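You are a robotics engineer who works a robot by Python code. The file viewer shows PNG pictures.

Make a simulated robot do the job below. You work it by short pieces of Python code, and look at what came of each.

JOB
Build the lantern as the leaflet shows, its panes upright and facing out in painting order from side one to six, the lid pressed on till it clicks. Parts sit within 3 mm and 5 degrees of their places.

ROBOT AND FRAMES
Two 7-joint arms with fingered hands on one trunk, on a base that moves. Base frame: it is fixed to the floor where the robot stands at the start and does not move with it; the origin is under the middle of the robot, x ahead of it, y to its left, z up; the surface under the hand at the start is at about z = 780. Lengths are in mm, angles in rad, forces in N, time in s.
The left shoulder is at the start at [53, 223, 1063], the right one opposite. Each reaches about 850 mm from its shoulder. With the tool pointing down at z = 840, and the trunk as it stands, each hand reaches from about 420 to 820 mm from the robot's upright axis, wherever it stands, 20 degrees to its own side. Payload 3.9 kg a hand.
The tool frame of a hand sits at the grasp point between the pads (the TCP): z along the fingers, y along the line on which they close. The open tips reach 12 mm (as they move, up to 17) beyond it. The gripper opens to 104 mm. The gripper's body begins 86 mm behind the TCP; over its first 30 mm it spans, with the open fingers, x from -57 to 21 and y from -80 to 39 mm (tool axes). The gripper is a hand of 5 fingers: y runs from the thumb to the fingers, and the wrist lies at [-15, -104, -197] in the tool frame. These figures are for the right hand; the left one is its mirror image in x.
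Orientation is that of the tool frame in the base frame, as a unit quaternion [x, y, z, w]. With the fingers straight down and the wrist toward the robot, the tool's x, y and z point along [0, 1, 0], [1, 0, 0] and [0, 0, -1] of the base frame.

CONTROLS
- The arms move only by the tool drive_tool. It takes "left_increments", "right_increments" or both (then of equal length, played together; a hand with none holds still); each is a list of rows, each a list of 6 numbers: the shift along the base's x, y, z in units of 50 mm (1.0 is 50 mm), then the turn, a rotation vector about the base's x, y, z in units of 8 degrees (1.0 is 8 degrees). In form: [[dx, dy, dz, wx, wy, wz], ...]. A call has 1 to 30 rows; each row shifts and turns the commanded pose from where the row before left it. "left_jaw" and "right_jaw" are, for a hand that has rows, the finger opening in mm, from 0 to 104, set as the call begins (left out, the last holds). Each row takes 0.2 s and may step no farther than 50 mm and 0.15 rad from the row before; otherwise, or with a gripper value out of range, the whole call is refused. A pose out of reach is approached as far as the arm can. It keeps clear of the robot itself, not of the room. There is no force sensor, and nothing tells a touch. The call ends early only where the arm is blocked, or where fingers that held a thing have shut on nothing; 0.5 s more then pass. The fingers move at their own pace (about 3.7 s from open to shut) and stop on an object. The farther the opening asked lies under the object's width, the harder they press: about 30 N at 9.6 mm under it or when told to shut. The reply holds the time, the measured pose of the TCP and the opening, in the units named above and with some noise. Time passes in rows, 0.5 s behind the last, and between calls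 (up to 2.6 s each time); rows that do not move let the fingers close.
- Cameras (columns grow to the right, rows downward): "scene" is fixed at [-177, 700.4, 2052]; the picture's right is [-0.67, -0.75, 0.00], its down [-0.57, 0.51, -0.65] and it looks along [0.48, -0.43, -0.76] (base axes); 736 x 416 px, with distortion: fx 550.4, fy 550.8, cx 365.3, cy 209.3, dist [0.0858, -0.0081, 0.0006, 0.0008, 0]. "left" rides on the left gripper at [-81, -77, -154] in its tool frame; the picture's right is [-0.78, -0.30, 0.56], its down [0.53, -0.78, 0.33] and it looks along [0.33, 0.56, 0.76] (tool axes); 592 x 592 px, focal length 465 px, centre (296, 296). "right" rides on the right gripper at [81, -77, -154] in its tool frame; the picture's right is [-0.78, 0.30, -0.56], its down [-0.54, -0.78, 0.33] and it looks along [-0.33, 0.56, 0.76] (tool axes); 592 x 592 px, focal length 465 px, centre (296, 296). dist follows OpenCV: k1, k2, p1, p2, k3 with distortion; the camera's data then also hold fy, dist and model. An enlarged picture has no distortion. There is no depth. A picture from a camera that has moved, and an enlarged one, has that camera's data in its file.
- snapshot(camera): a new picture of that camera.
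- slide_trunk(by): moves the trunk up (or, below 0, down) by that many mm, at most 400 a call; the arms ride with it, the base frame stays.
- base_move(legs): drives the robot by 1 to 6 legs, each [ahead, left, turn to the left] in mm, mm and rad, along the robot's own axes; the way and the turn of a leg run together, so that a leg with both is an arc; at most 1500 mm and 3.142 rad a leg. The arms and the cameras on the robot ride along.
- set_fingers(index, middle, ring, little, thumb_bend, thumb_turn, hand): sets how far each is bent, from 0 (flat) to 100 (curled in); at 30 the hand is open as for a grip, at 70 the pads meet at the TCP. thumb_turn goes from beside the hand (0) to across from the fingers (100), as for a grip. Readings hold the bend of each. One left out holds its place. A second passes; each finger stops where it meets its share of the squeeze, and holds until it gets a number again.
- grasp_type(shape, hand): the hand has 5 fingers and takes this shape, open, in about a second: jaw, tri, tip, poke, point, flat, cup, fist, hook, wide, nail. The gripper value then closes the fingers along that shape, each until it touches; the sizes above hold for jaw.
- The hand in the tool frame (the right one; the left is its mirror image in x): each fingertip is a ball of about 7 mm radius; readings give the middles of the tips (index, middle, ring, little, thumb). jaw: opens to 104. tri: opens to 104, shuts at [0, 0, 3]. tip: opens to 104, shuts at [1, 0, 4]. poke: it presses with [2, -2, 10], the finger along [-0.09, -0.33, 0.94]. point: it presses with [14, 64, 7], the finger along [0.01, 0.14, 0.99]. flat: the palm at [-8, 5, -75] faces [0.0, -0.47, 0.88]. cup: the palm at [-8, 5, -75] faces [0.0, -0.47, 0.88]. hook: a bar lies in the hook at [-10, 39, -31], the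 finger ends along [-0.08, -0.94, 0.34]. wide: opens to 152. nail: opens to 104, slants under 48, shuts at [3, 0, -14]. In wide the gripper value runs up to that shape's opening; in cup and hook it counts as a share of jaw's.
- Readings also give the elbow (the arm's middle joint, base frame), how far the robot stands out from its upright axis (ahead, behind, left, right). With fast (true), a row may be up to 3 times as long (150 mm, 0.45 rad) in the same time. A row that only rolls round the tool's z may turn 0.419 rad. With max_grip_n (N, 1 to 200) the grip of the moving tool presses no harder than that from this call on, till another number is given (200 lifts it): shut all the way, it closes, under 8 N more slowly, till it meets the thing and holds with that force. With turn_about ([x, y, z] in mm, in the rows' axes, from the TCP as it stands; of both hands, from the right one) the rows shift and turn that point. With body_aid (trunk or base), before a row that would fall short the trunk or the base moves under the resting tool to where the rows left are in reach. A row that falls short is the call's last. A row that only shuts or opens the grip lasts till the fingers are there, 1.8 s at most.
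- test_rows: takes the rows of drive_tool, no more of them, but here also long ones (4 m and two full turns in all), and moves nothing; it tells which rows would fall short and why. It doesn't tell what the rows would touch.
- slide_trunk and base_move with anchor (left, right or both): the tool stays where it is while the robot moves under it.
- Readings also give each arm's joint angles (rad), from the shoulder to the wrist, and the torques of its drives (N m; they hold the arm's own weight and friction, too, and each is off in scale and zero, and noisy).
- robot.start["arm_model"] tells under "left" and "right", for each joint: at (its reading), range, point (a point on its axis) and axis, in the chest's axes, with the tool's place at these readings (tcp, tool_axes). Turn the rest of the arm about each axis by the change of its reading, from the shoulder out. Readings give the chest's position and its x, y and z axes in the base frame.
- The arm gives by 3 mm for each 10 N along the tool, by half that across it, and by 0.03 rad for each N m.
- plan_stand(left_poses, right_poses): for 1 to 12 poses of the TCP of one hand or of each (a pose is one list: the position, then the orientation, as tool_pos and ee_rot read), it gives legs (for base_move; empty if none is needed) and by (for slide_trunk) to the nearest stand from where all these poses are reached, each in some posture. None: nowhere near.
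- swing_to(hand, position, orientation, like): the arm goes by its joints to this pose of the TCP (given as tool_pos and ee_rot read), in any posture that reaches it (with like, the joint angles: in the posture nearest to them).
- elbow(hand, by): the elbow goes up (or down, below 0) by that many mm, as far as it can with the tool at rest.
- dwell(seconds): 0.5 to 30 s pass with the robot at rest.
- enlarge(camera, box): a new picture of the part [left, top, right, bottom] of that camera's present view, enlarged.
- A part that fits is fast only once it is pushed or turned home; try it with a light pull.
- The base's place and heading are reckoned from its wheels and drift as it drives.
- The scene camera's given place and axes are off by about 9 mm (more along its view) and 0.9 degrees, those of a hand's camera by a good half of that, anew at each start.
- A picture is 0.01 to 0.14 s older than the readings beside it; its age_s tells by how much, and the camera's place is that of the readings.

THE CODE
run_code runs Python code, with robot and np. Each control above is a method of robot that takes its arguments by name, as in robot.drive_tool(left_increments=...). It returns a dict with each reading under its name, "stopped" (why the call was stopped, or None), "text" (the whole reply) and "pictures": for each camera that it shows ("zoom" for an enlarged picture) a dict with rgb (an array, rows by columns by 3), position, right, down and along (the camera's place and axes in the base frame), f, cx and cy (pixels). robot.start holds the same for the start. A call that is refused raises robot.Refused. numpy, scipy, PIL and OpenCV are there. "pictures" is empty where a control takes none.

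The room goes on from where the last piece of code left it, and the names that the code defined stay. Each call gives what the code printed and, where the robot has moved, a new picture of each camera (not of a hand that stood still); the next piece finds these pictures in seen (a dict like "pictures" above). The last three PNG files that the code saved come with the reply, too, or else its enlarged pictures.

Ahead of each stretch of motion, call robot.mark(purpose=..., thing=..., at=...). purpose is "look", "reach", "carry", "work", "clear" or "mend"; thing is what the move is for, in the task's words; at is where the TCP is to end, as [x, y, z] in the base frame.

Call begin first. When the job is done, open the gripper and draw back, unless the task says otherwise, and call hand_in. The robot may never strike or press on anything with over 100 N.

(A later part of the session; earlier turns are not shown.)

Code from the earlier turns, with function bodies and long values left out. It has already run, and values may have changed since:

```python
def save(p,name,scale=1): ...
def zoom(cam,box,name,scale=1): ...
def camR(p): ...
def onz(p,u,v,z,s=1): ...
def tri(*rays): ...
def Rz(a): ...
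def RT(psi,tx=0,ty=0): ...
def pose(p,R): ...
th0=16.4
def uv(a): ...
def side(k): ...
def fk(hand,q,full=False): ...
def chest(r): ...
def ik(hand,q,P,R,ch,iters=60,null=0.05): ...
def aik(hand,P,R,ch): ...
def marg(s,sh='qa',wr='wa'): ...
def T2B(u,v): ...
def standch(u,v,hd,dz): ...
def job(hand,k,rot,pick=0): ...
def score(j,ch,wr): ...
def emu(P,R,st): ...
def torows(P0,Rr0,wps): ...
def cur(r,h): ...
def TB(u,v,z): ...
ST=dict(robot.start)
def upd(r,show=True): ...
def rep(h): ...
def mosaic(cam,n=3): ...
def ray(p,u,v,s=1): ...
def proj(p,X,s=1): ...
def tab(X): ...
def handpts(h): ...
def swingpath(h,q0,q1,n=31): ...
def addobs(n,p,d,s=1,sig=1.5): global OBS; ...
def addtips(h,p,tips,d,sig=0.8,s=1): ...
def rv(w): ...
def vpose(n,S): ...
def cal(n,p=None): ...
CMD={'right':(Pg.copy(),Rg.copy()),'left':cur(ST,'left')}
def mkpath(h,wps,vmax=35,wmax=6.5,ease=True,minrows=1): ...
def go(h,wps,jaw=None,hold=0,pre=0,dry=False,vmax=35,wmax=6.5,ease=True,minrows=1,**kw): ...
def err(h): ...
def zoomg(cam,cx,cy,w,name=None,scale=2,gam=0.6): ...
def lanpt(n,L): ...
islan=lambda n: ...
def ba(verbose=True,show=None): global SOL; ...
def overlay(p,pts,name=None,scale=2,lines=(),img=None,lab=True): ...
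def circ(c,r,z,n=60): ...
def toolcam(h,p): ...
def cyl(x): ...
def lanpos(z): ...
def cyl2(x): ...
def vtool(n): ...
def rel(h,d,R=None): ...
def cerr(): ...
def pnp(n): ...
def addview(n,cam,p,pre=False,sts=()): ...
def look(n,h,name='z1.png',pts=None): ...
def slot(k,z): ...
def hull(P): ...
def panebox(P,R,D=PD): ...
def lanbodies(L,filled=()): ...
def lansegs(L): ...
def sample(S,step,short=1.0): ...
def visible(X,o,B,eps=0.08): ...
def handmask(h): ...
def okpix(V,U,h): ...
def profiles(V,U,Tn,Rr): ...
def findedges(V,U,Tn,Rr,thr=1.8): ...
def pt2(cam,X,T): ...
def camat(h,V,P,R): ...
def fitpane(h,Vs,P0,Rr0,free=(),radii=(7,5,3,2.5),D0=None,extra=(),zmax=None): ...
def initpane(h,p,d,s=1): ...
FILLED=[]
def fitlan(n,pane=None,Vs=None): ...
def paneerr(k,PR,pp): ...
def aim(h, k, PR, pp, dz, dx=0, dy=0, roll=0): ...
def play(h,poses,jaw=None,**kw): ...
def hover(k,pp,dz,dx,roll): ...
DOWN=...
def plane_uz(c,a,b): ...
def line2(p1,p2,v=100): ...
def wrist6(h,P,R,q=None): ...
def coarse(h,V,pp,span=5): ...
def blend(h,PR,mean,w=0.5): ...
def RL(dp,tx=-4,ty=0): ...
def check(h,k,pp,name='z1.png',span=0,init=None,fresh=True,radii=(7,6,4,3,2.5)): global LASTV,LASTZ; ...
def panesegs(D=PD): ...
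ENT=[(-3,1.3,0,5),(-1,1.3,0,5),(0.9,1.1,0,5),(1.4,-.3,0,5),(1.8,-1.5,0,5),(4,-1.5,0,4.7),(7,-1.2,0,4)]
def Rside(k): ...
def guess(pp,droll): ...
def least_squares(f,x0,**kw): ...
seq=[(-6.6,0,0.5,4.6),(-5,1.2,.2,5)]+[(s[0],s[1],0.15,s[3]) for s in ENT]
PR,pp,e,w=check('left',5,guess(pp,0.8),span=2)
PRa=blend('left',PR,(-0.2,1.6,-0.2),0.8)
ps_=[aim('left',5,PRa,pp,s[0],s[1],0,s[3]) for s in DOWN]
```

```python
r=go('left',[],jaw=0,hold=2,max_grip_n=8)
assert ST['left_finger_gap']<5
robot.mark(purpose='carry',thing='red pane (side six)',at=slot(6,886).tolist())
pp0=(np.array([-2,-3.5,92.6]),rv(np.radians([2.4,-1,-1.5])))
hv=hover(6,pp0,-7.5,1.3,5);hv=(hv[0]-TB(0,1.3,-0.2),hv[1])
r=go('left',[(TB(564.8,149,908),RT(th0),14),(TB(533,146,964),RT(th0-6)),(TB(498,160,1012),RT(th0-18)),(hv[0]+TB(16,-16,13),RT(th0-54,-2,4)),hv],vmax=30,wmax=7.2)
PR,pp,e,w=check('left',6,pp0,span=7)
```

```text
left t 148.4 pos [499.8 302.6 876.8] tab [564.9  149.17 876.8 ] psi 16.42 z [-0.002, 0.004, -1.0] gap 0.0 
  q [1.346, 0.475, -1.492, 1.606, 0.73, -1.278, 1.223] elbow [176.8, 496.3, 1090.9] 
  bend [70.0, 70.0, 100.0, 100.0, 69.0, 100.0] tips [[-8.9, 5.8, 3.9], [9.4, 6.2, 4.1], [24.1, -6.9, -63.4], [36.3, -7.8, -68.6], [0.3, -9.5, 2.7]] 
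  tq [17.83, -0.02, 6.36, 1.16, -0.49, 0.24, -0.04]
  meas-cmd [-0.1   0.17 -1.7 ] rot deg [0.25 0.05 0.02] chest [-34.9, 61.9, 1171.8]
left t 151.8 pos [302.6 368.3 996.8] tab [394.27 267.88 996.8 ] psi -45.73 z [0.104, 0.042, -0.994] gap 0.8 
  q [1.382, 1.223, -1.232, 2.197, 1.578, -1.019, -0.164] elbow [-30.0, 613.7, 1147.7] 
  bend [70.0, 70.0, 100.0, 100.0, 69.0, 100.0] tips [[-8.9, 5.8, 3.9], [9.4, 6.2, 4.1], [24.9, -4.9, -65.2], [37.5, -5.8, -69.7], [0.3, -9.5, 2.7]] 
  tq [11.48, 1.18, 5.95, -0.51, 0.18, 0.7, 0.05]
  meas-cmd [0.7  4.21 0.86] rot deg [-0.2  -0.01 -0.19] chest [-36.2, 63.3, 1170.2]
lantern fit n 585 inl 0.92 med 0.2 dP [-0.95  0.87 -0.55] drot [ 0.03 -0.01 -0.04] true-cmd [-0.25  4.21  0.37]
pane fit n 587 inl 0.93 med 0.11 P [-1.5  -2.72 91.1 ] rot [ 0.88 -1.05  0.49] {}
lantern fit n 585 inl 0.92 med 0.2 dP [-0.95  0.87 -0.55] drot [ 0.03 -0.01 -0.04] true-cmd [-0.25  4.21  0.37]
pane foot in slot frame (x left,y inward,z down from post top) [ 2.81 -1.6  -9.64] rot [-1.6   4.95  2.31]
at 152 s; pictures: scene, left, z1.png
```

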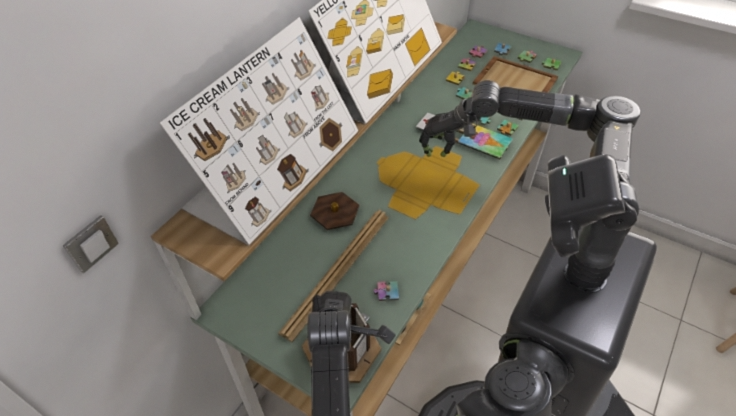

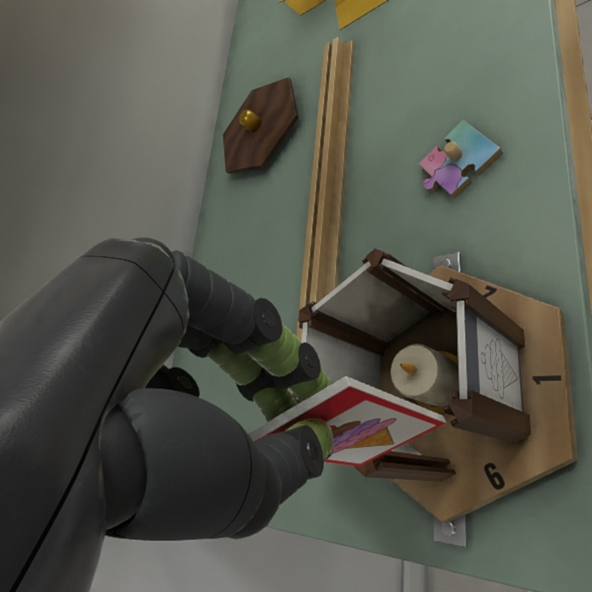

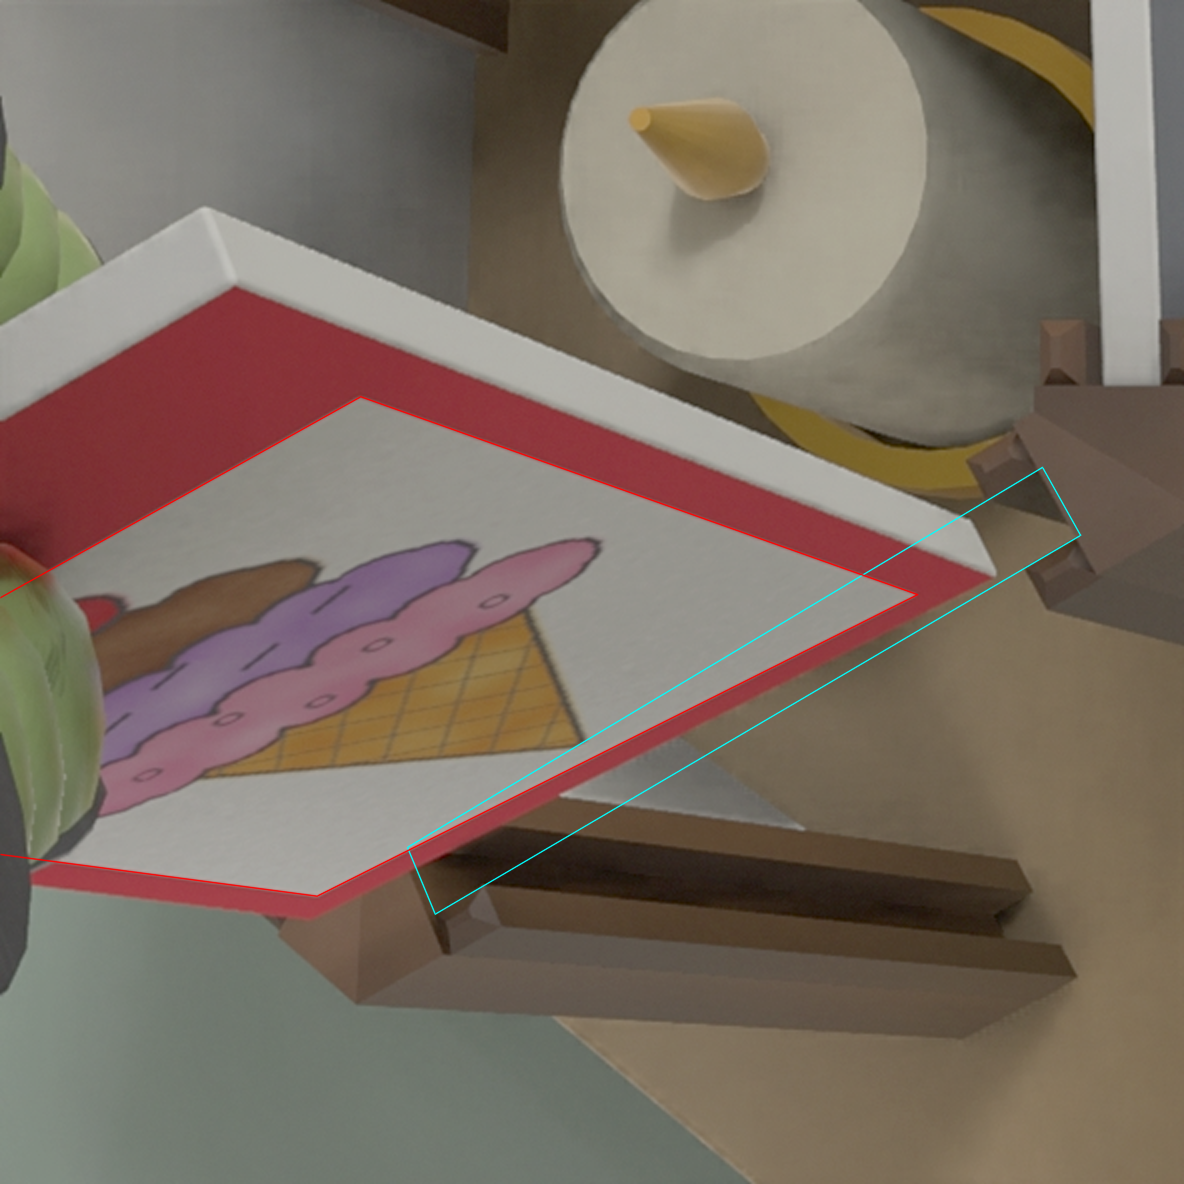

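```python
print(ENT,DOWN)
print(PR,pp)
print(CMD['left'])
rep('left')
```

```text
[(-3, 1.3, 0, 5), (-1, 1.3, 0, 5), (0.9, 1.1, 0, 5), (1.4, -0.3, 0, 5), (1.8, -1.5, 0, 5), (4, -1.5, 0, 4.7), (7, -1.2, 0, 4)] [(9.3, 0, 0.2, 2.9), (13, 0, 0.2, 1.1), (20, 0, 0.2, 0), (32, 0, 0.2, 0), (47, 0, 0.2, 0), (62, 0, 0.2, 0), (77, 0, 0.2, 0), (90, 0, 0.2, 0), (98, 0, 0.2, 0), (102, 0, 0.2, 0)]
(array([301.69, 368.03, 996.31]), array([[ 0.71,  0.7 ,  0.1 ],
       [ 0.7 , -0.72,  0.04],
       [ 0.1 ,  0.04, -0.99]])) (array([-1.5 , -2.72, 91.1 ]), array([[ 1.  , -0.01, -0.02],
       [ 0.01,  1.  , -0.02],
       [ 0.02,  0.02,  1.  ]]), {'W': 53.7, 'H': 100.0, 'T': 4.03, 'b': 3.35, 'bt': 18.74, 'bb': 4.9, 'b2': 3.85})
(array([303.12, 364.07, 995.94]), array([[ 0.71,  0.7 ,  0.1 ],
       [ 0.7 , -0.71,  0.05],
       [ 0.11,  0.04, -0.99]]))
left t 151.8 pos [302.6 368.3 996.8] tab [394.27 267.88 996.8 ] psi -45.73 z [0.104, 0.042, -0.994] gap 0.8 
  q [1.382, 1.223, -1.232, 2.197, 1.578, -1.019, -0.164] elbow [-30.0, 613.7, 1147.7] 
  bend [70.0, 70.0, 100.0, 100.0, 69.0, 100.0] tips [[-8.9, 5.8, 3.9], [9.4, 6.2, 4.1], [24.9, -4.9, -65.2], [37.5, -5.8, -69.7], [0.3, -9.5, 2.7]] 
  tq [11.48, 1.18, 5.95, -0.51, 0.18, 0.7, 0.05]
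at 152 s; pictures: none, as the robot has not moved
```

```python
go('left',[aim('left',6,blend('left',PR,(0,1.5,-0.2)),pp,-4,1.3,0.2,5)],minrows=3)
PR,pp,e,w=check('left',6,pp)
```

```text
left t 152.7 pos [304.3 362.3 991. ] tab [394.21 261.64 991.  ] psi -43.18 z [0.081, 0.065, -0.995] gap 0.8 
  q [1.421, 1.196, -1.286, 2.208, 1.511, -1.031, -0.059] elbow [-19.1, 613.8, 1149.8] 
  bend [70.0, 70.0, 100.0, 100.0, 69.0, 100.0] tips [[-8.9, 5.8, 3.9], [9.4, 6.2, 4.1], [24.9, -4.9, -65.2], [37.5, -5.8, -69.7], [0.3, -9.5, 2.7]] 
  tq [12.04, 0.92, 5.81, -0.01, 0.02, 0.71, 0.05]
  meas-cmd [-0.1   1.32  0.42] rot deg [-0.13  0.12 -0.01] chest [-36.3, 63.3, 1170.5]
lantern fit n 590 inl 0.9 med 0.2 dP [ 0.81  1.31 -0.32] drot [-0.06 -0.06  0.06] true-cmd [0.02 2.31 0.56]
pane fit n 587 inl 0.95 med 0.11 P [-1.49 -2.68 91.12] rot [ 0.86 -1.05  0.48] {}
lantern fit n 590 inl 0.9 med 0.2 dP [ 0.81  1.31 -0.32] drot [-0.06 -0.06  0.06] true-cmd [0.02 2.31 0.56]
pane foot in slot frame (x left,y inward,z down from post top) [ 0.88  0.76 -4.44] rot [-0.02  4.83 -0.36]
at 153 s; pictures: scene, left, z1.png
```

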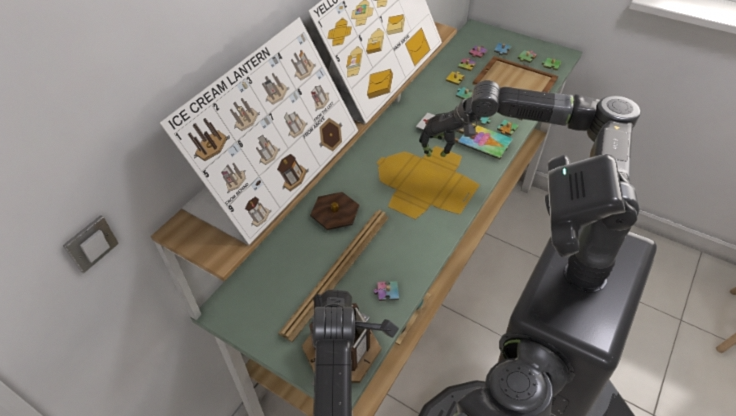

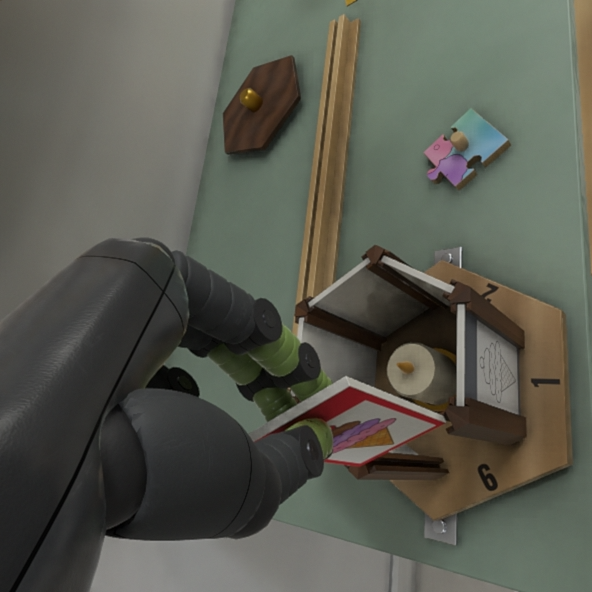

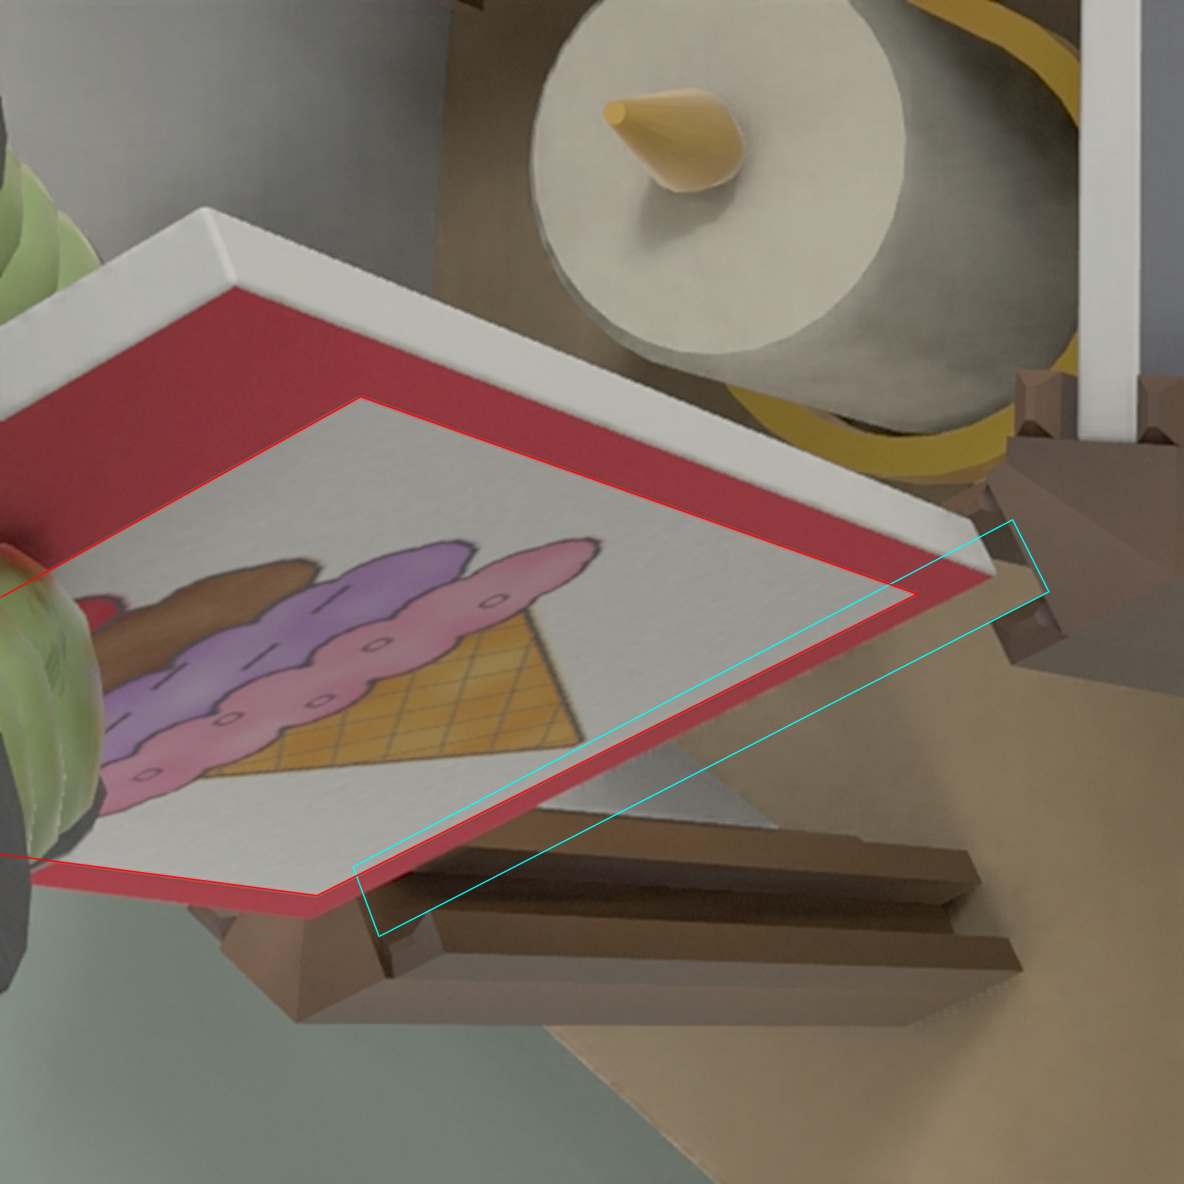

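```python
PRa=blend('left',PR,(0.2,1.5,-0.1))
play('left',[aim('left',6,PRa,pp,s[0],s[1],0.15,s[3]) for s in ENT])
pp6=pp
PR,pp,e,w=check('left',6,guess(pp,0.8),span=2)
```

```text
left t 154.6 pos [302.6 362.6 979.1] tab [392.67 262.41 979.1 ] psi -43.48 z [0.074, 0.056, -0.996] gap 0.8 
  q [1.393, 1.201, -1.297, 2.208, 1.504, -1.009, -0.077] elbow [-21.6, 612.7, 1151.7] 
  bend [70.0, 70.0, 100.0, 100.0, 69.0, 100.0] tips [[-8.9, 5.8, 3.9], [9.4, 6.2, 4.1], [24.9, -4.9, -65.2], [37.5, -5.8, -69.7], [0.3, -9.5, 2.7]] 
  tq [10.83, 1.53, 6.15, -0.06, 0.23, 0.68, -0.04]
  meas-cmd [-0.58  1.55 -0.47] rot deg [-0.15 -0.08  0.04] chest [-36.3, 63.4, 1170.5]
lantern fit n 563 inl 0.9 med 0.2 dP [-1.13  0.89 -0.42] drot [ 0.08  0.02 -0.08] true-cmd [-1.53  1.88 -0.15]
pane fit n 539 inl 0.96 med 0.12 P [ 1.31 -2.24 90.97] rot [0.54 0.81 0.28] {}
lantern fit n 563 inl 0.9 med 0.2 dP [-1.13  0.89 -0.42] drot [ 0.08  0.02 -0.08] true-cmd [-1.53  1.88 -0.15]
pane foot in slot frame (x left,y inward,z down from post top) [ 0.41 -0.39  6.95] rot [-0.22  6.03 -0.06]
at 155 s; pictures: scene, left, z1.png
```

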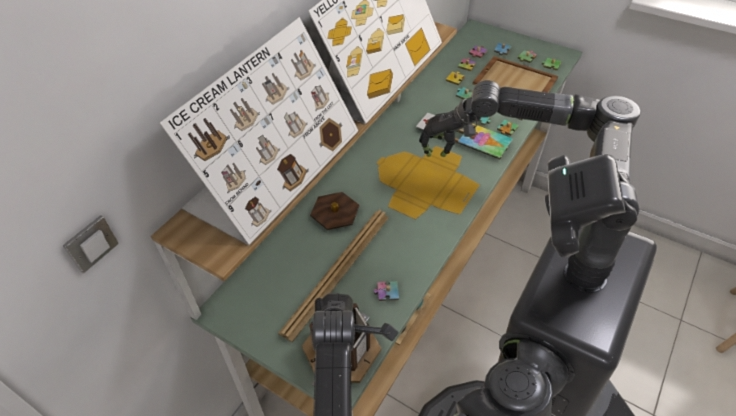

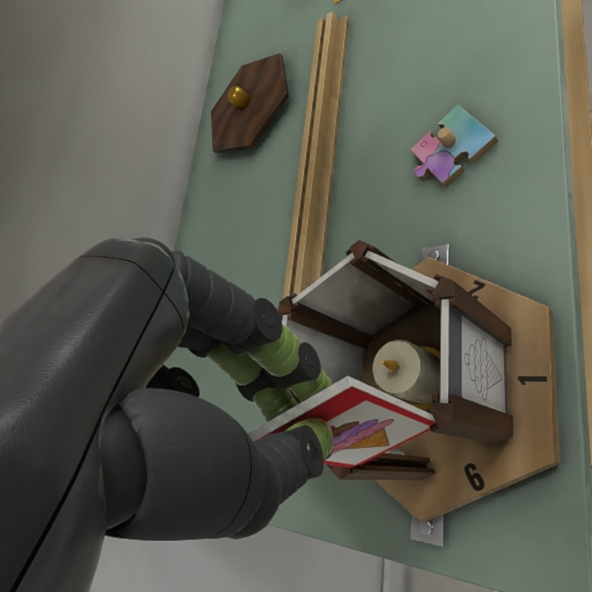

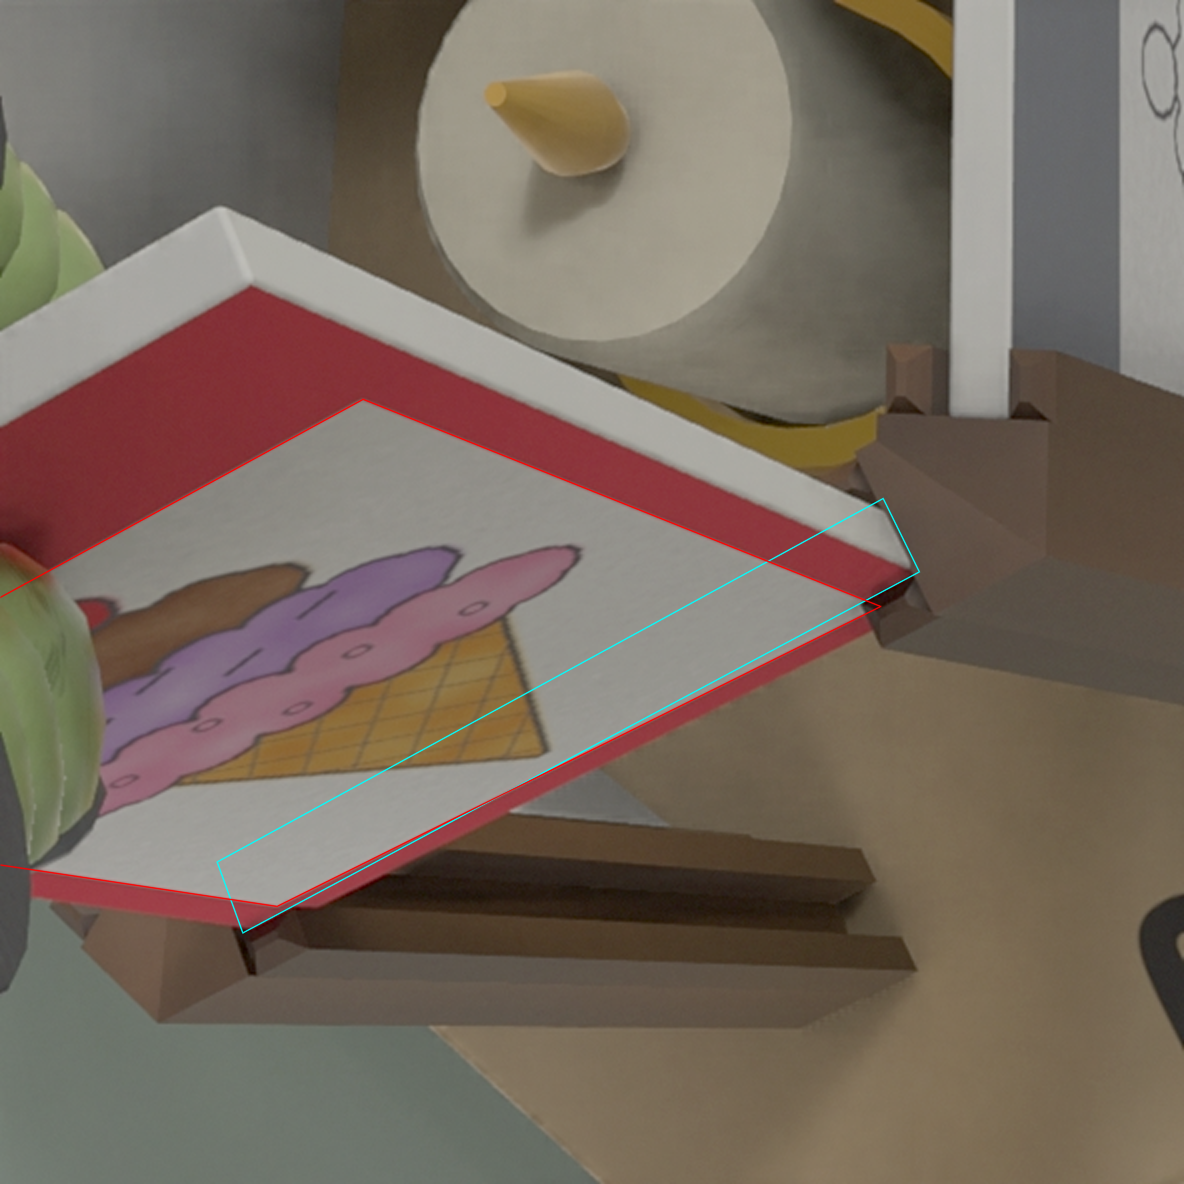

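```python
PRa=blend('left',PR,(0,1.3,-0.2))
poses=[aim('left',6,PRa,pp,s[0],s[1],0,s[3]) for s in DOWN]
print([np.round(tab(p[0]),1).tolist() for p in poses])
play('left',poses)
z=zoomg('left',385,425,170,'z1.png')
```

```text
[[396.8, 262.8, 977.6], [399.3, 264.2, 974.0], [400.8, 265.1, 967.0], [400.8, 265.1, 955.0], [400.8, 265.1, 940.0], [400.8, 265.1, 925.0], [400.8, 265.1, 910.0], [400.8, 265.1, 897.0], [400.8, 265.1, 889.0], [400.8, 265.1, 885.0]]
left t 156.8 pos [308.  367.4 885.2] tab [399.2  265.49 885.2 ] psi -43.48 z [-0.006, -0.016, -1.0] gap 0.9 
  q [1.19, 1.159, -1.37, 2.056, 1.484, -0.843, -0.216] elbow [-17.2, 607.0, 1110.5] 
  bend [70.0, 70.0, 100.0, 100.0, 69.0, 100.0] tips [[-8.9, 5.8, 3.9], [9.4, 6.2, 4.1], [24.9, -4.9, -65.2], [37.5, -5.8, -69.7], [0.3, -9.5, 2.7]] 
  tq [11.53, 3.31, 6.07, 1.37, 0.17, 0.68, 0.04]
  meas-cmd [-1.58  0.43  0.15] rot deg [0.02 0.15 0.04] chest [-36.3, 63.4, 1170.5]
at 157 s; pictures: scene, left, z1.png
```

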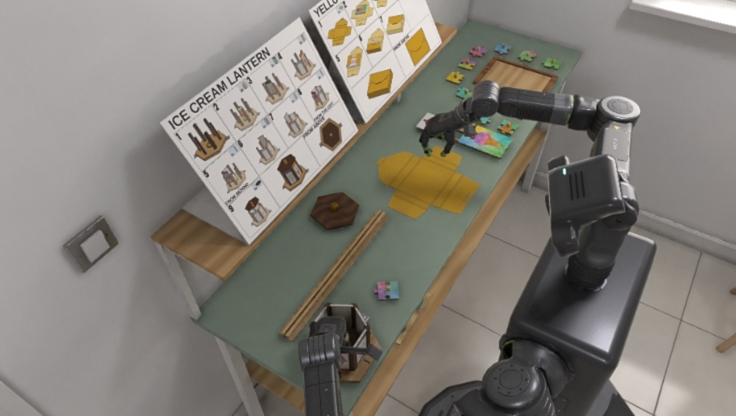

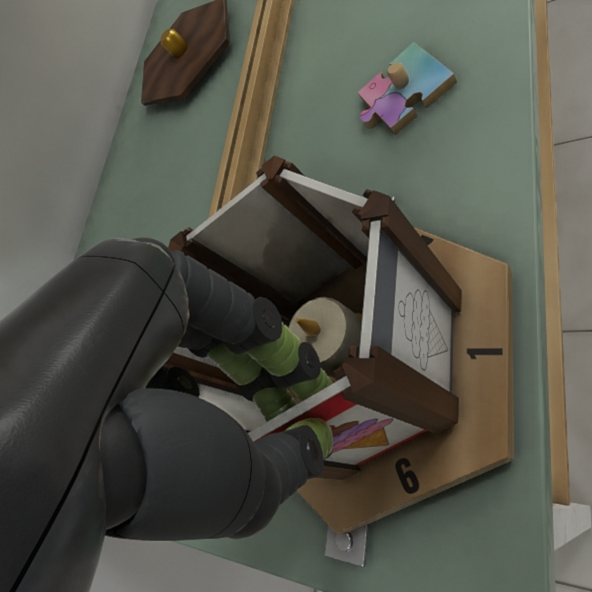

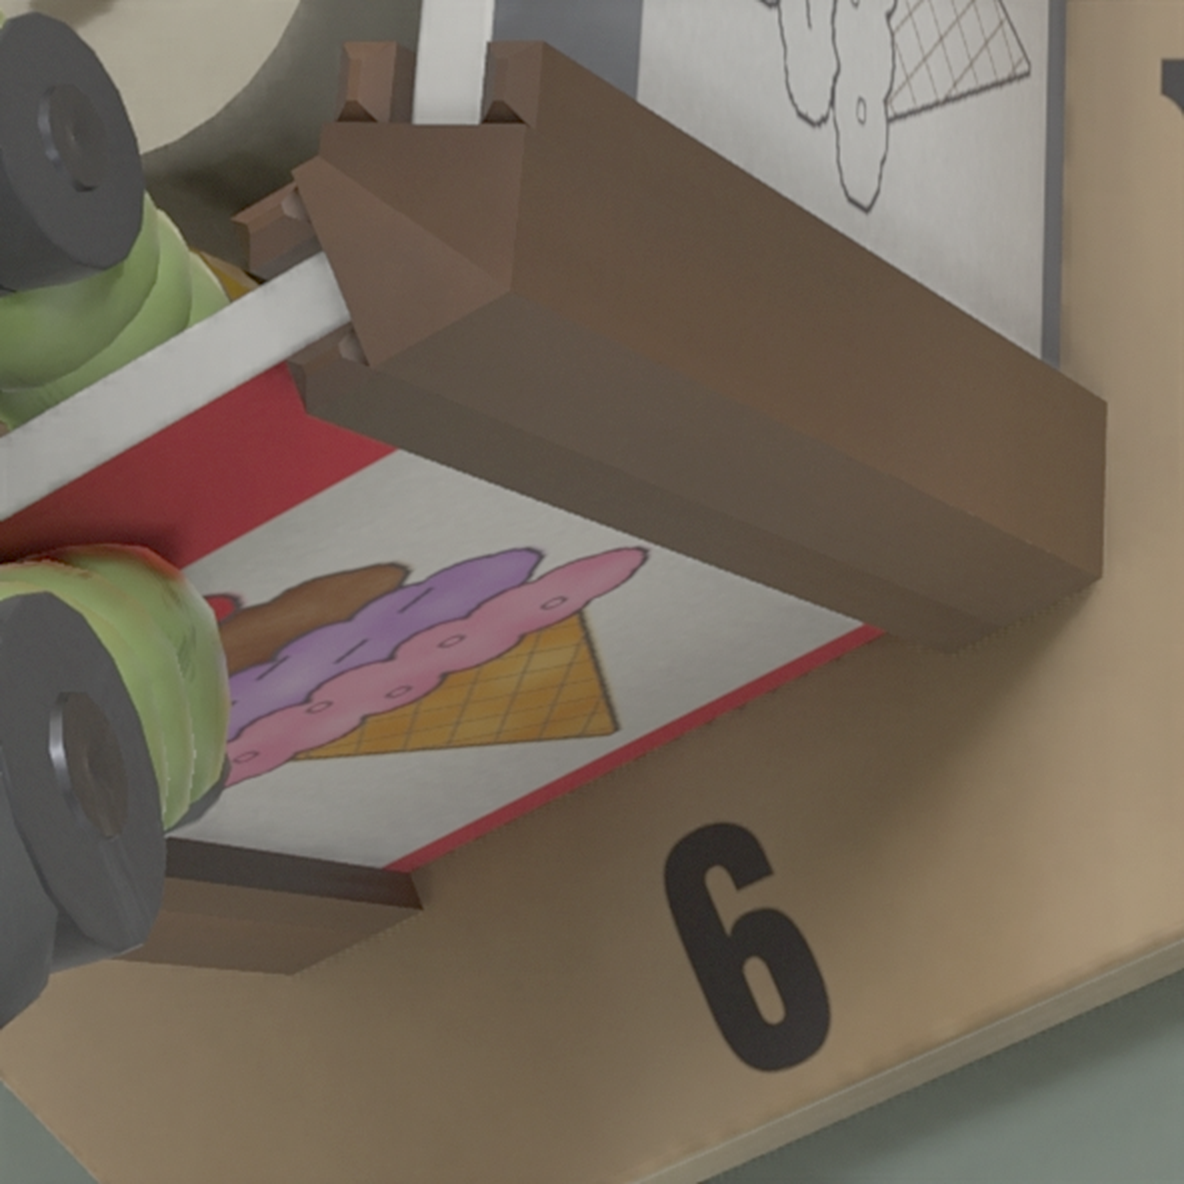

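```python
zlidL=zoomg('left',185,58,115,'z1.png')
z=zoom('scene',[225,105,365,245],'z2.png',2)
zlidS=zoom('scene',[300,180,370,240],'z3.png',2)
```

```text
z2.png 2.98 times; it has an f, cx and cy of its own
z3.png 6.94 times; it has an f, cx and cy of its own
at 157 s; pictures: z1.png, z2.png, z3.png
```

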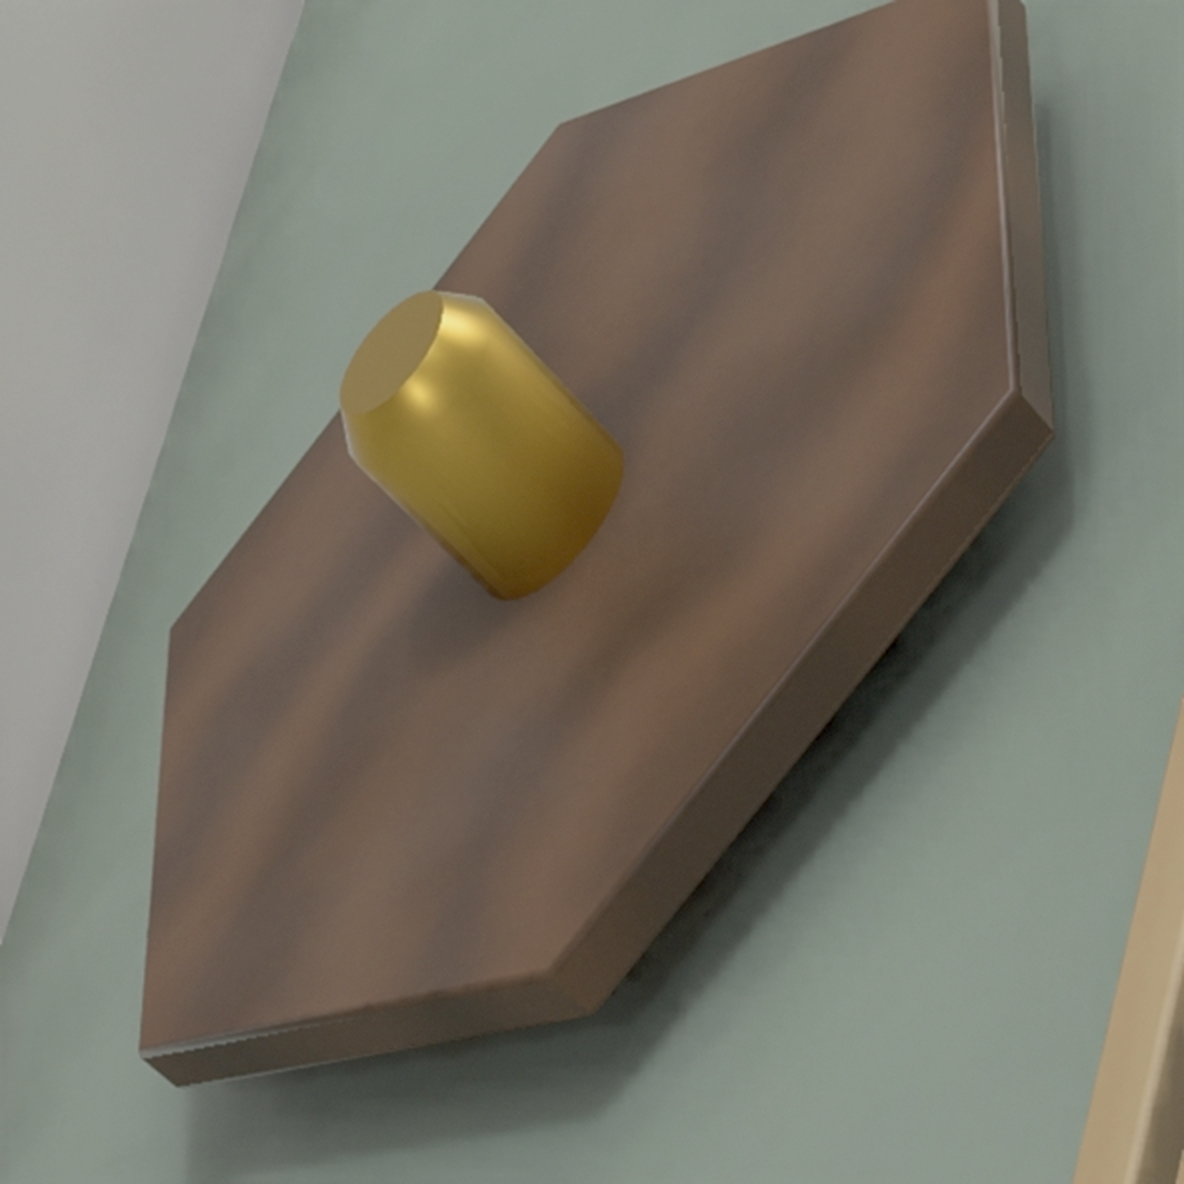

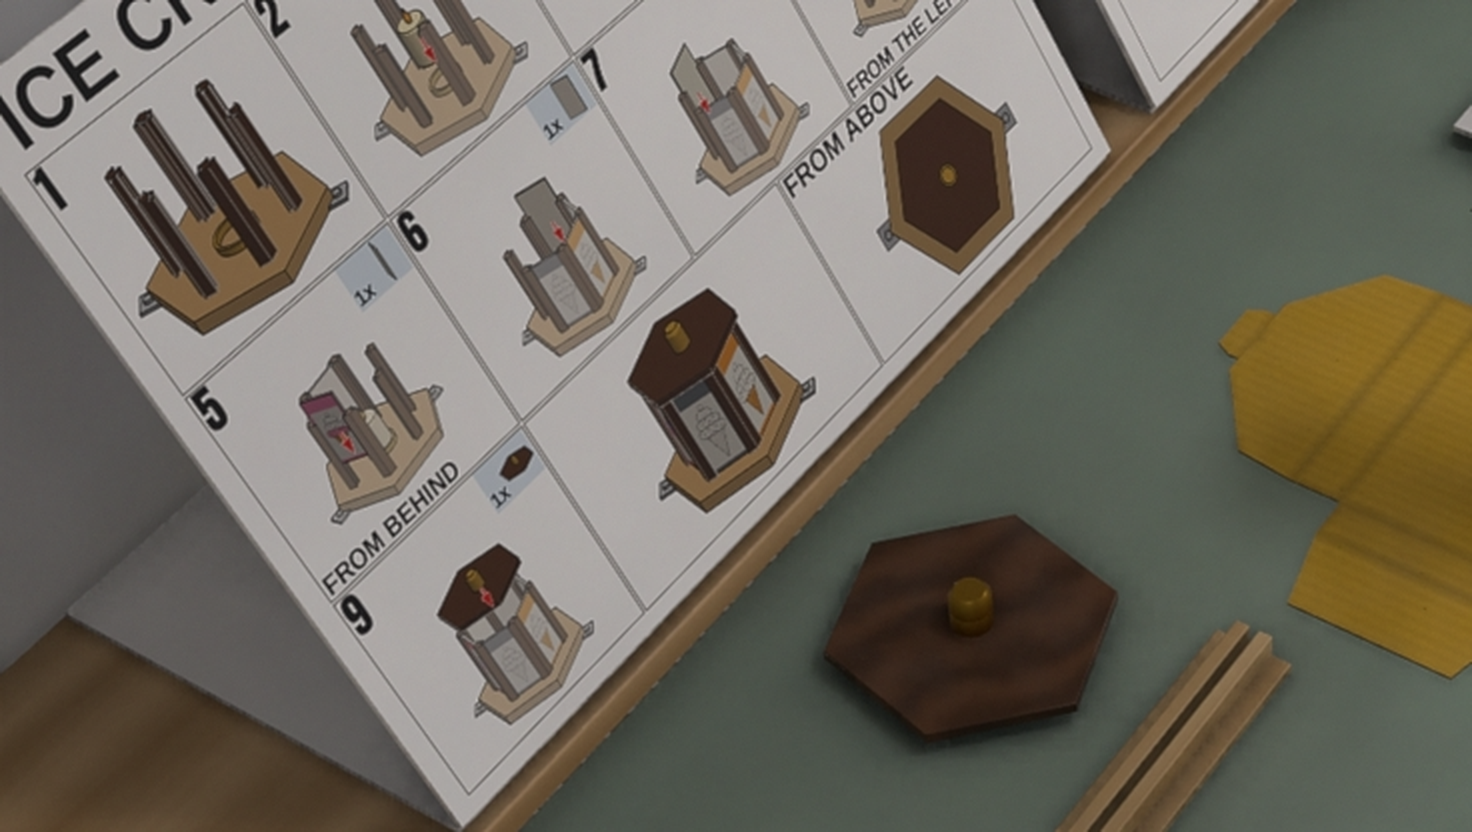

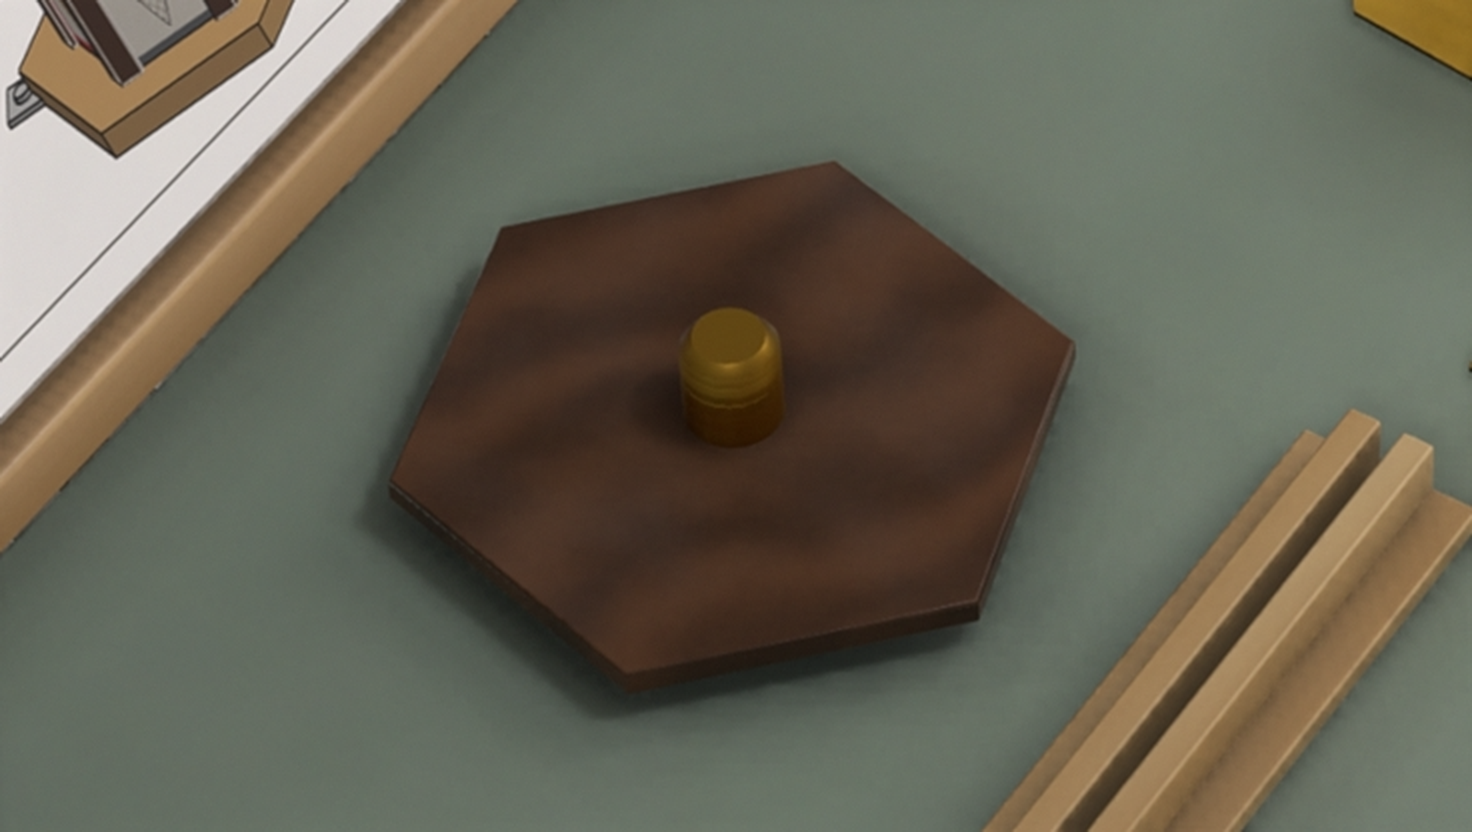

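```python
Vl=robot.snapshot(camera='left')['pictures']['left']
zlidL['PRread']=cur(ST,'left')
for (u,v,z_,psi,tx) in [(385,430,930,-80,-15),(390,440,925,-85,-18),(400,440,930,-90,-15),(380,420,930,-75,-15)]:
    P=TB(u,v,z_);R=RT(th0+psi,tx);c=camat('left',Vl,P,R)
    print((u,v,z_,psi,tx),'cam',np.round(tab(c['position']),0),'z axis',np.round(R[:,2],2),[np.round(proj(c,lanpos(zz)),0) for zz in (794,896,940)])
    go('left',[(CMD['left'][0]+[0,0,36],CMD['left'][1]),(P,R)],dry=True)
```

```text
(385, 430, 930, -80, -15) cam [ 287.  514. 1060.] z axis [ 0.12 -0.23 -0.97] [array([[352., 269.]]), array([[280., 195.]]), array([[240., 155.]])]
8 rows; every row is in reach
left 
(390, 440, 925, -85, -18) cam [ 299.  538. 1050.] z axis [ 0.11 -0.29 -0.95] [array([[344., 280.]]), array([[272., 207.]]), array([[233., 167.]])]
8 rows; every row is in reach
left 
(400, 440, 930, -90, -15) cam [ 318.  539. 1060.] z axis [ 0.07 -0.25 -0.97] [array([[331., 279.]]), array([[257., 209.]]), array([[218., 171.]])]
8 rows; every row is in reach
left 
(380, 420, 930, -75, -15) cam [ 275.  495. 1060.] z axis [ 0.13 -0.22 -0.97] [array([[365., 268.]]), array([[293., 192.]]), array([[253., 150.]])]
8 rows; every row is in reach
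left
at 157 s; pictures: scene
```

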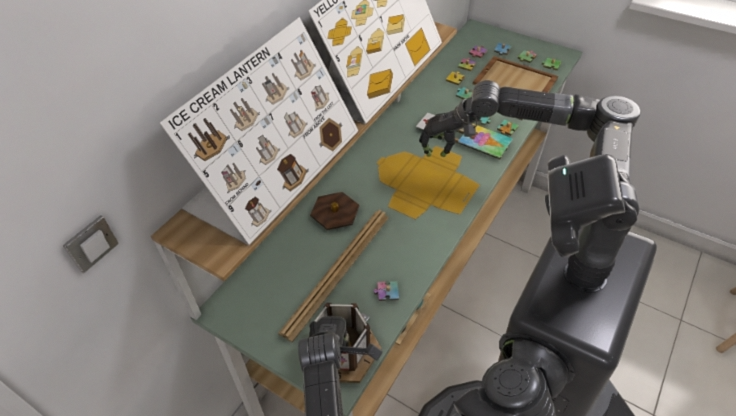

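```python
Pk=TB(380,420,930);Rk=RT(th0-75,-15)
robot.mark(purpose='clear',thing='red pane',at=[float(x) for x in Pk])
go('left',[],jaw=22,hold=1)
P0,R0_=CMD['left']
go('left',[(P0+[0,0,36],R0_,20),(P0+TB(-6,25,48),R0_),(Pk,Rk)])
FILLED=[1,2,3,4,5,6]
V=look('lpark','left',None)
PRL=fitlan('lpark')
z=zoomg('left',320,225,260,'z1.png')
V2=look('rpark','right','z2.png')
```

```text
left t 158.6 pos [308.  367.3 885.6] tab [399.17 265.39 885.6 ] psi -43.48 z [-0.006, -0.016, -1.0] gap 21.5 
  q [1.19, 1.159, -1.37, 2.058, 1.484, -0.843, -0.216] elbow [-14.6, 607.3, 1114.0] 
  bend [61.0, 62.0, 96.0, 97.0, 62.0, 100.0] tips [[-8.6, 17.6, 3.6], [8.6, 18.0, 3.6], [24.8, -6.4, -56.0], [36.6, -7.3, -62.0], [0.0, -19.1, 2.7]] 
  tq [11.76, 2.93, 6.27, 1.25, 0.29, 0.74, -0.02]
  meas-cmd [-1.61  0.33  0.55] rot deg [0.02 0.15 0.04] chest [-36.3, 63.3, 1170.5]
left t 161.2 pos [246.9 510.7 927.6] tab [381.05 420.21 927.6 ] psi -58.69 z [0.139, -0.218, -0.966] gap 21.6 
  q [1.077, 1.489, -1.243, 1.73, 2.412, -1.058, -1.421] elbow [-115.7, 610.9, 1150.4] 
  bend [61.0, 62.0, 95.0, 96.0, 62.0, 100.0] tips [[-8.6, 17.6, 3.6], [8.6, 18.0, 3.6], [24.8, -6.7, -55.4], [36.6, -7.3, -62.0], [0.0, -19.1, 2.7]] 
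  tq [8.75, 6.06, 6.27, 0.46, 0.9, 0.25, 0.05]
  meas-cmd [ 1.05  0.21 -2.4 ] rot deg [ 0.08 -0.31 -0.01] chest [-37.5, 64.8, 1171.4]
lantern fit n 629 inl 0.82 med 0.26 dP [-1.75  0.92 -0.74] drot [-0.1   0.03 -0.07] true-cmd [-0.79  1.26 -2.48]
at 161 s; pictures: scene, left, z1.png, z2.png
```

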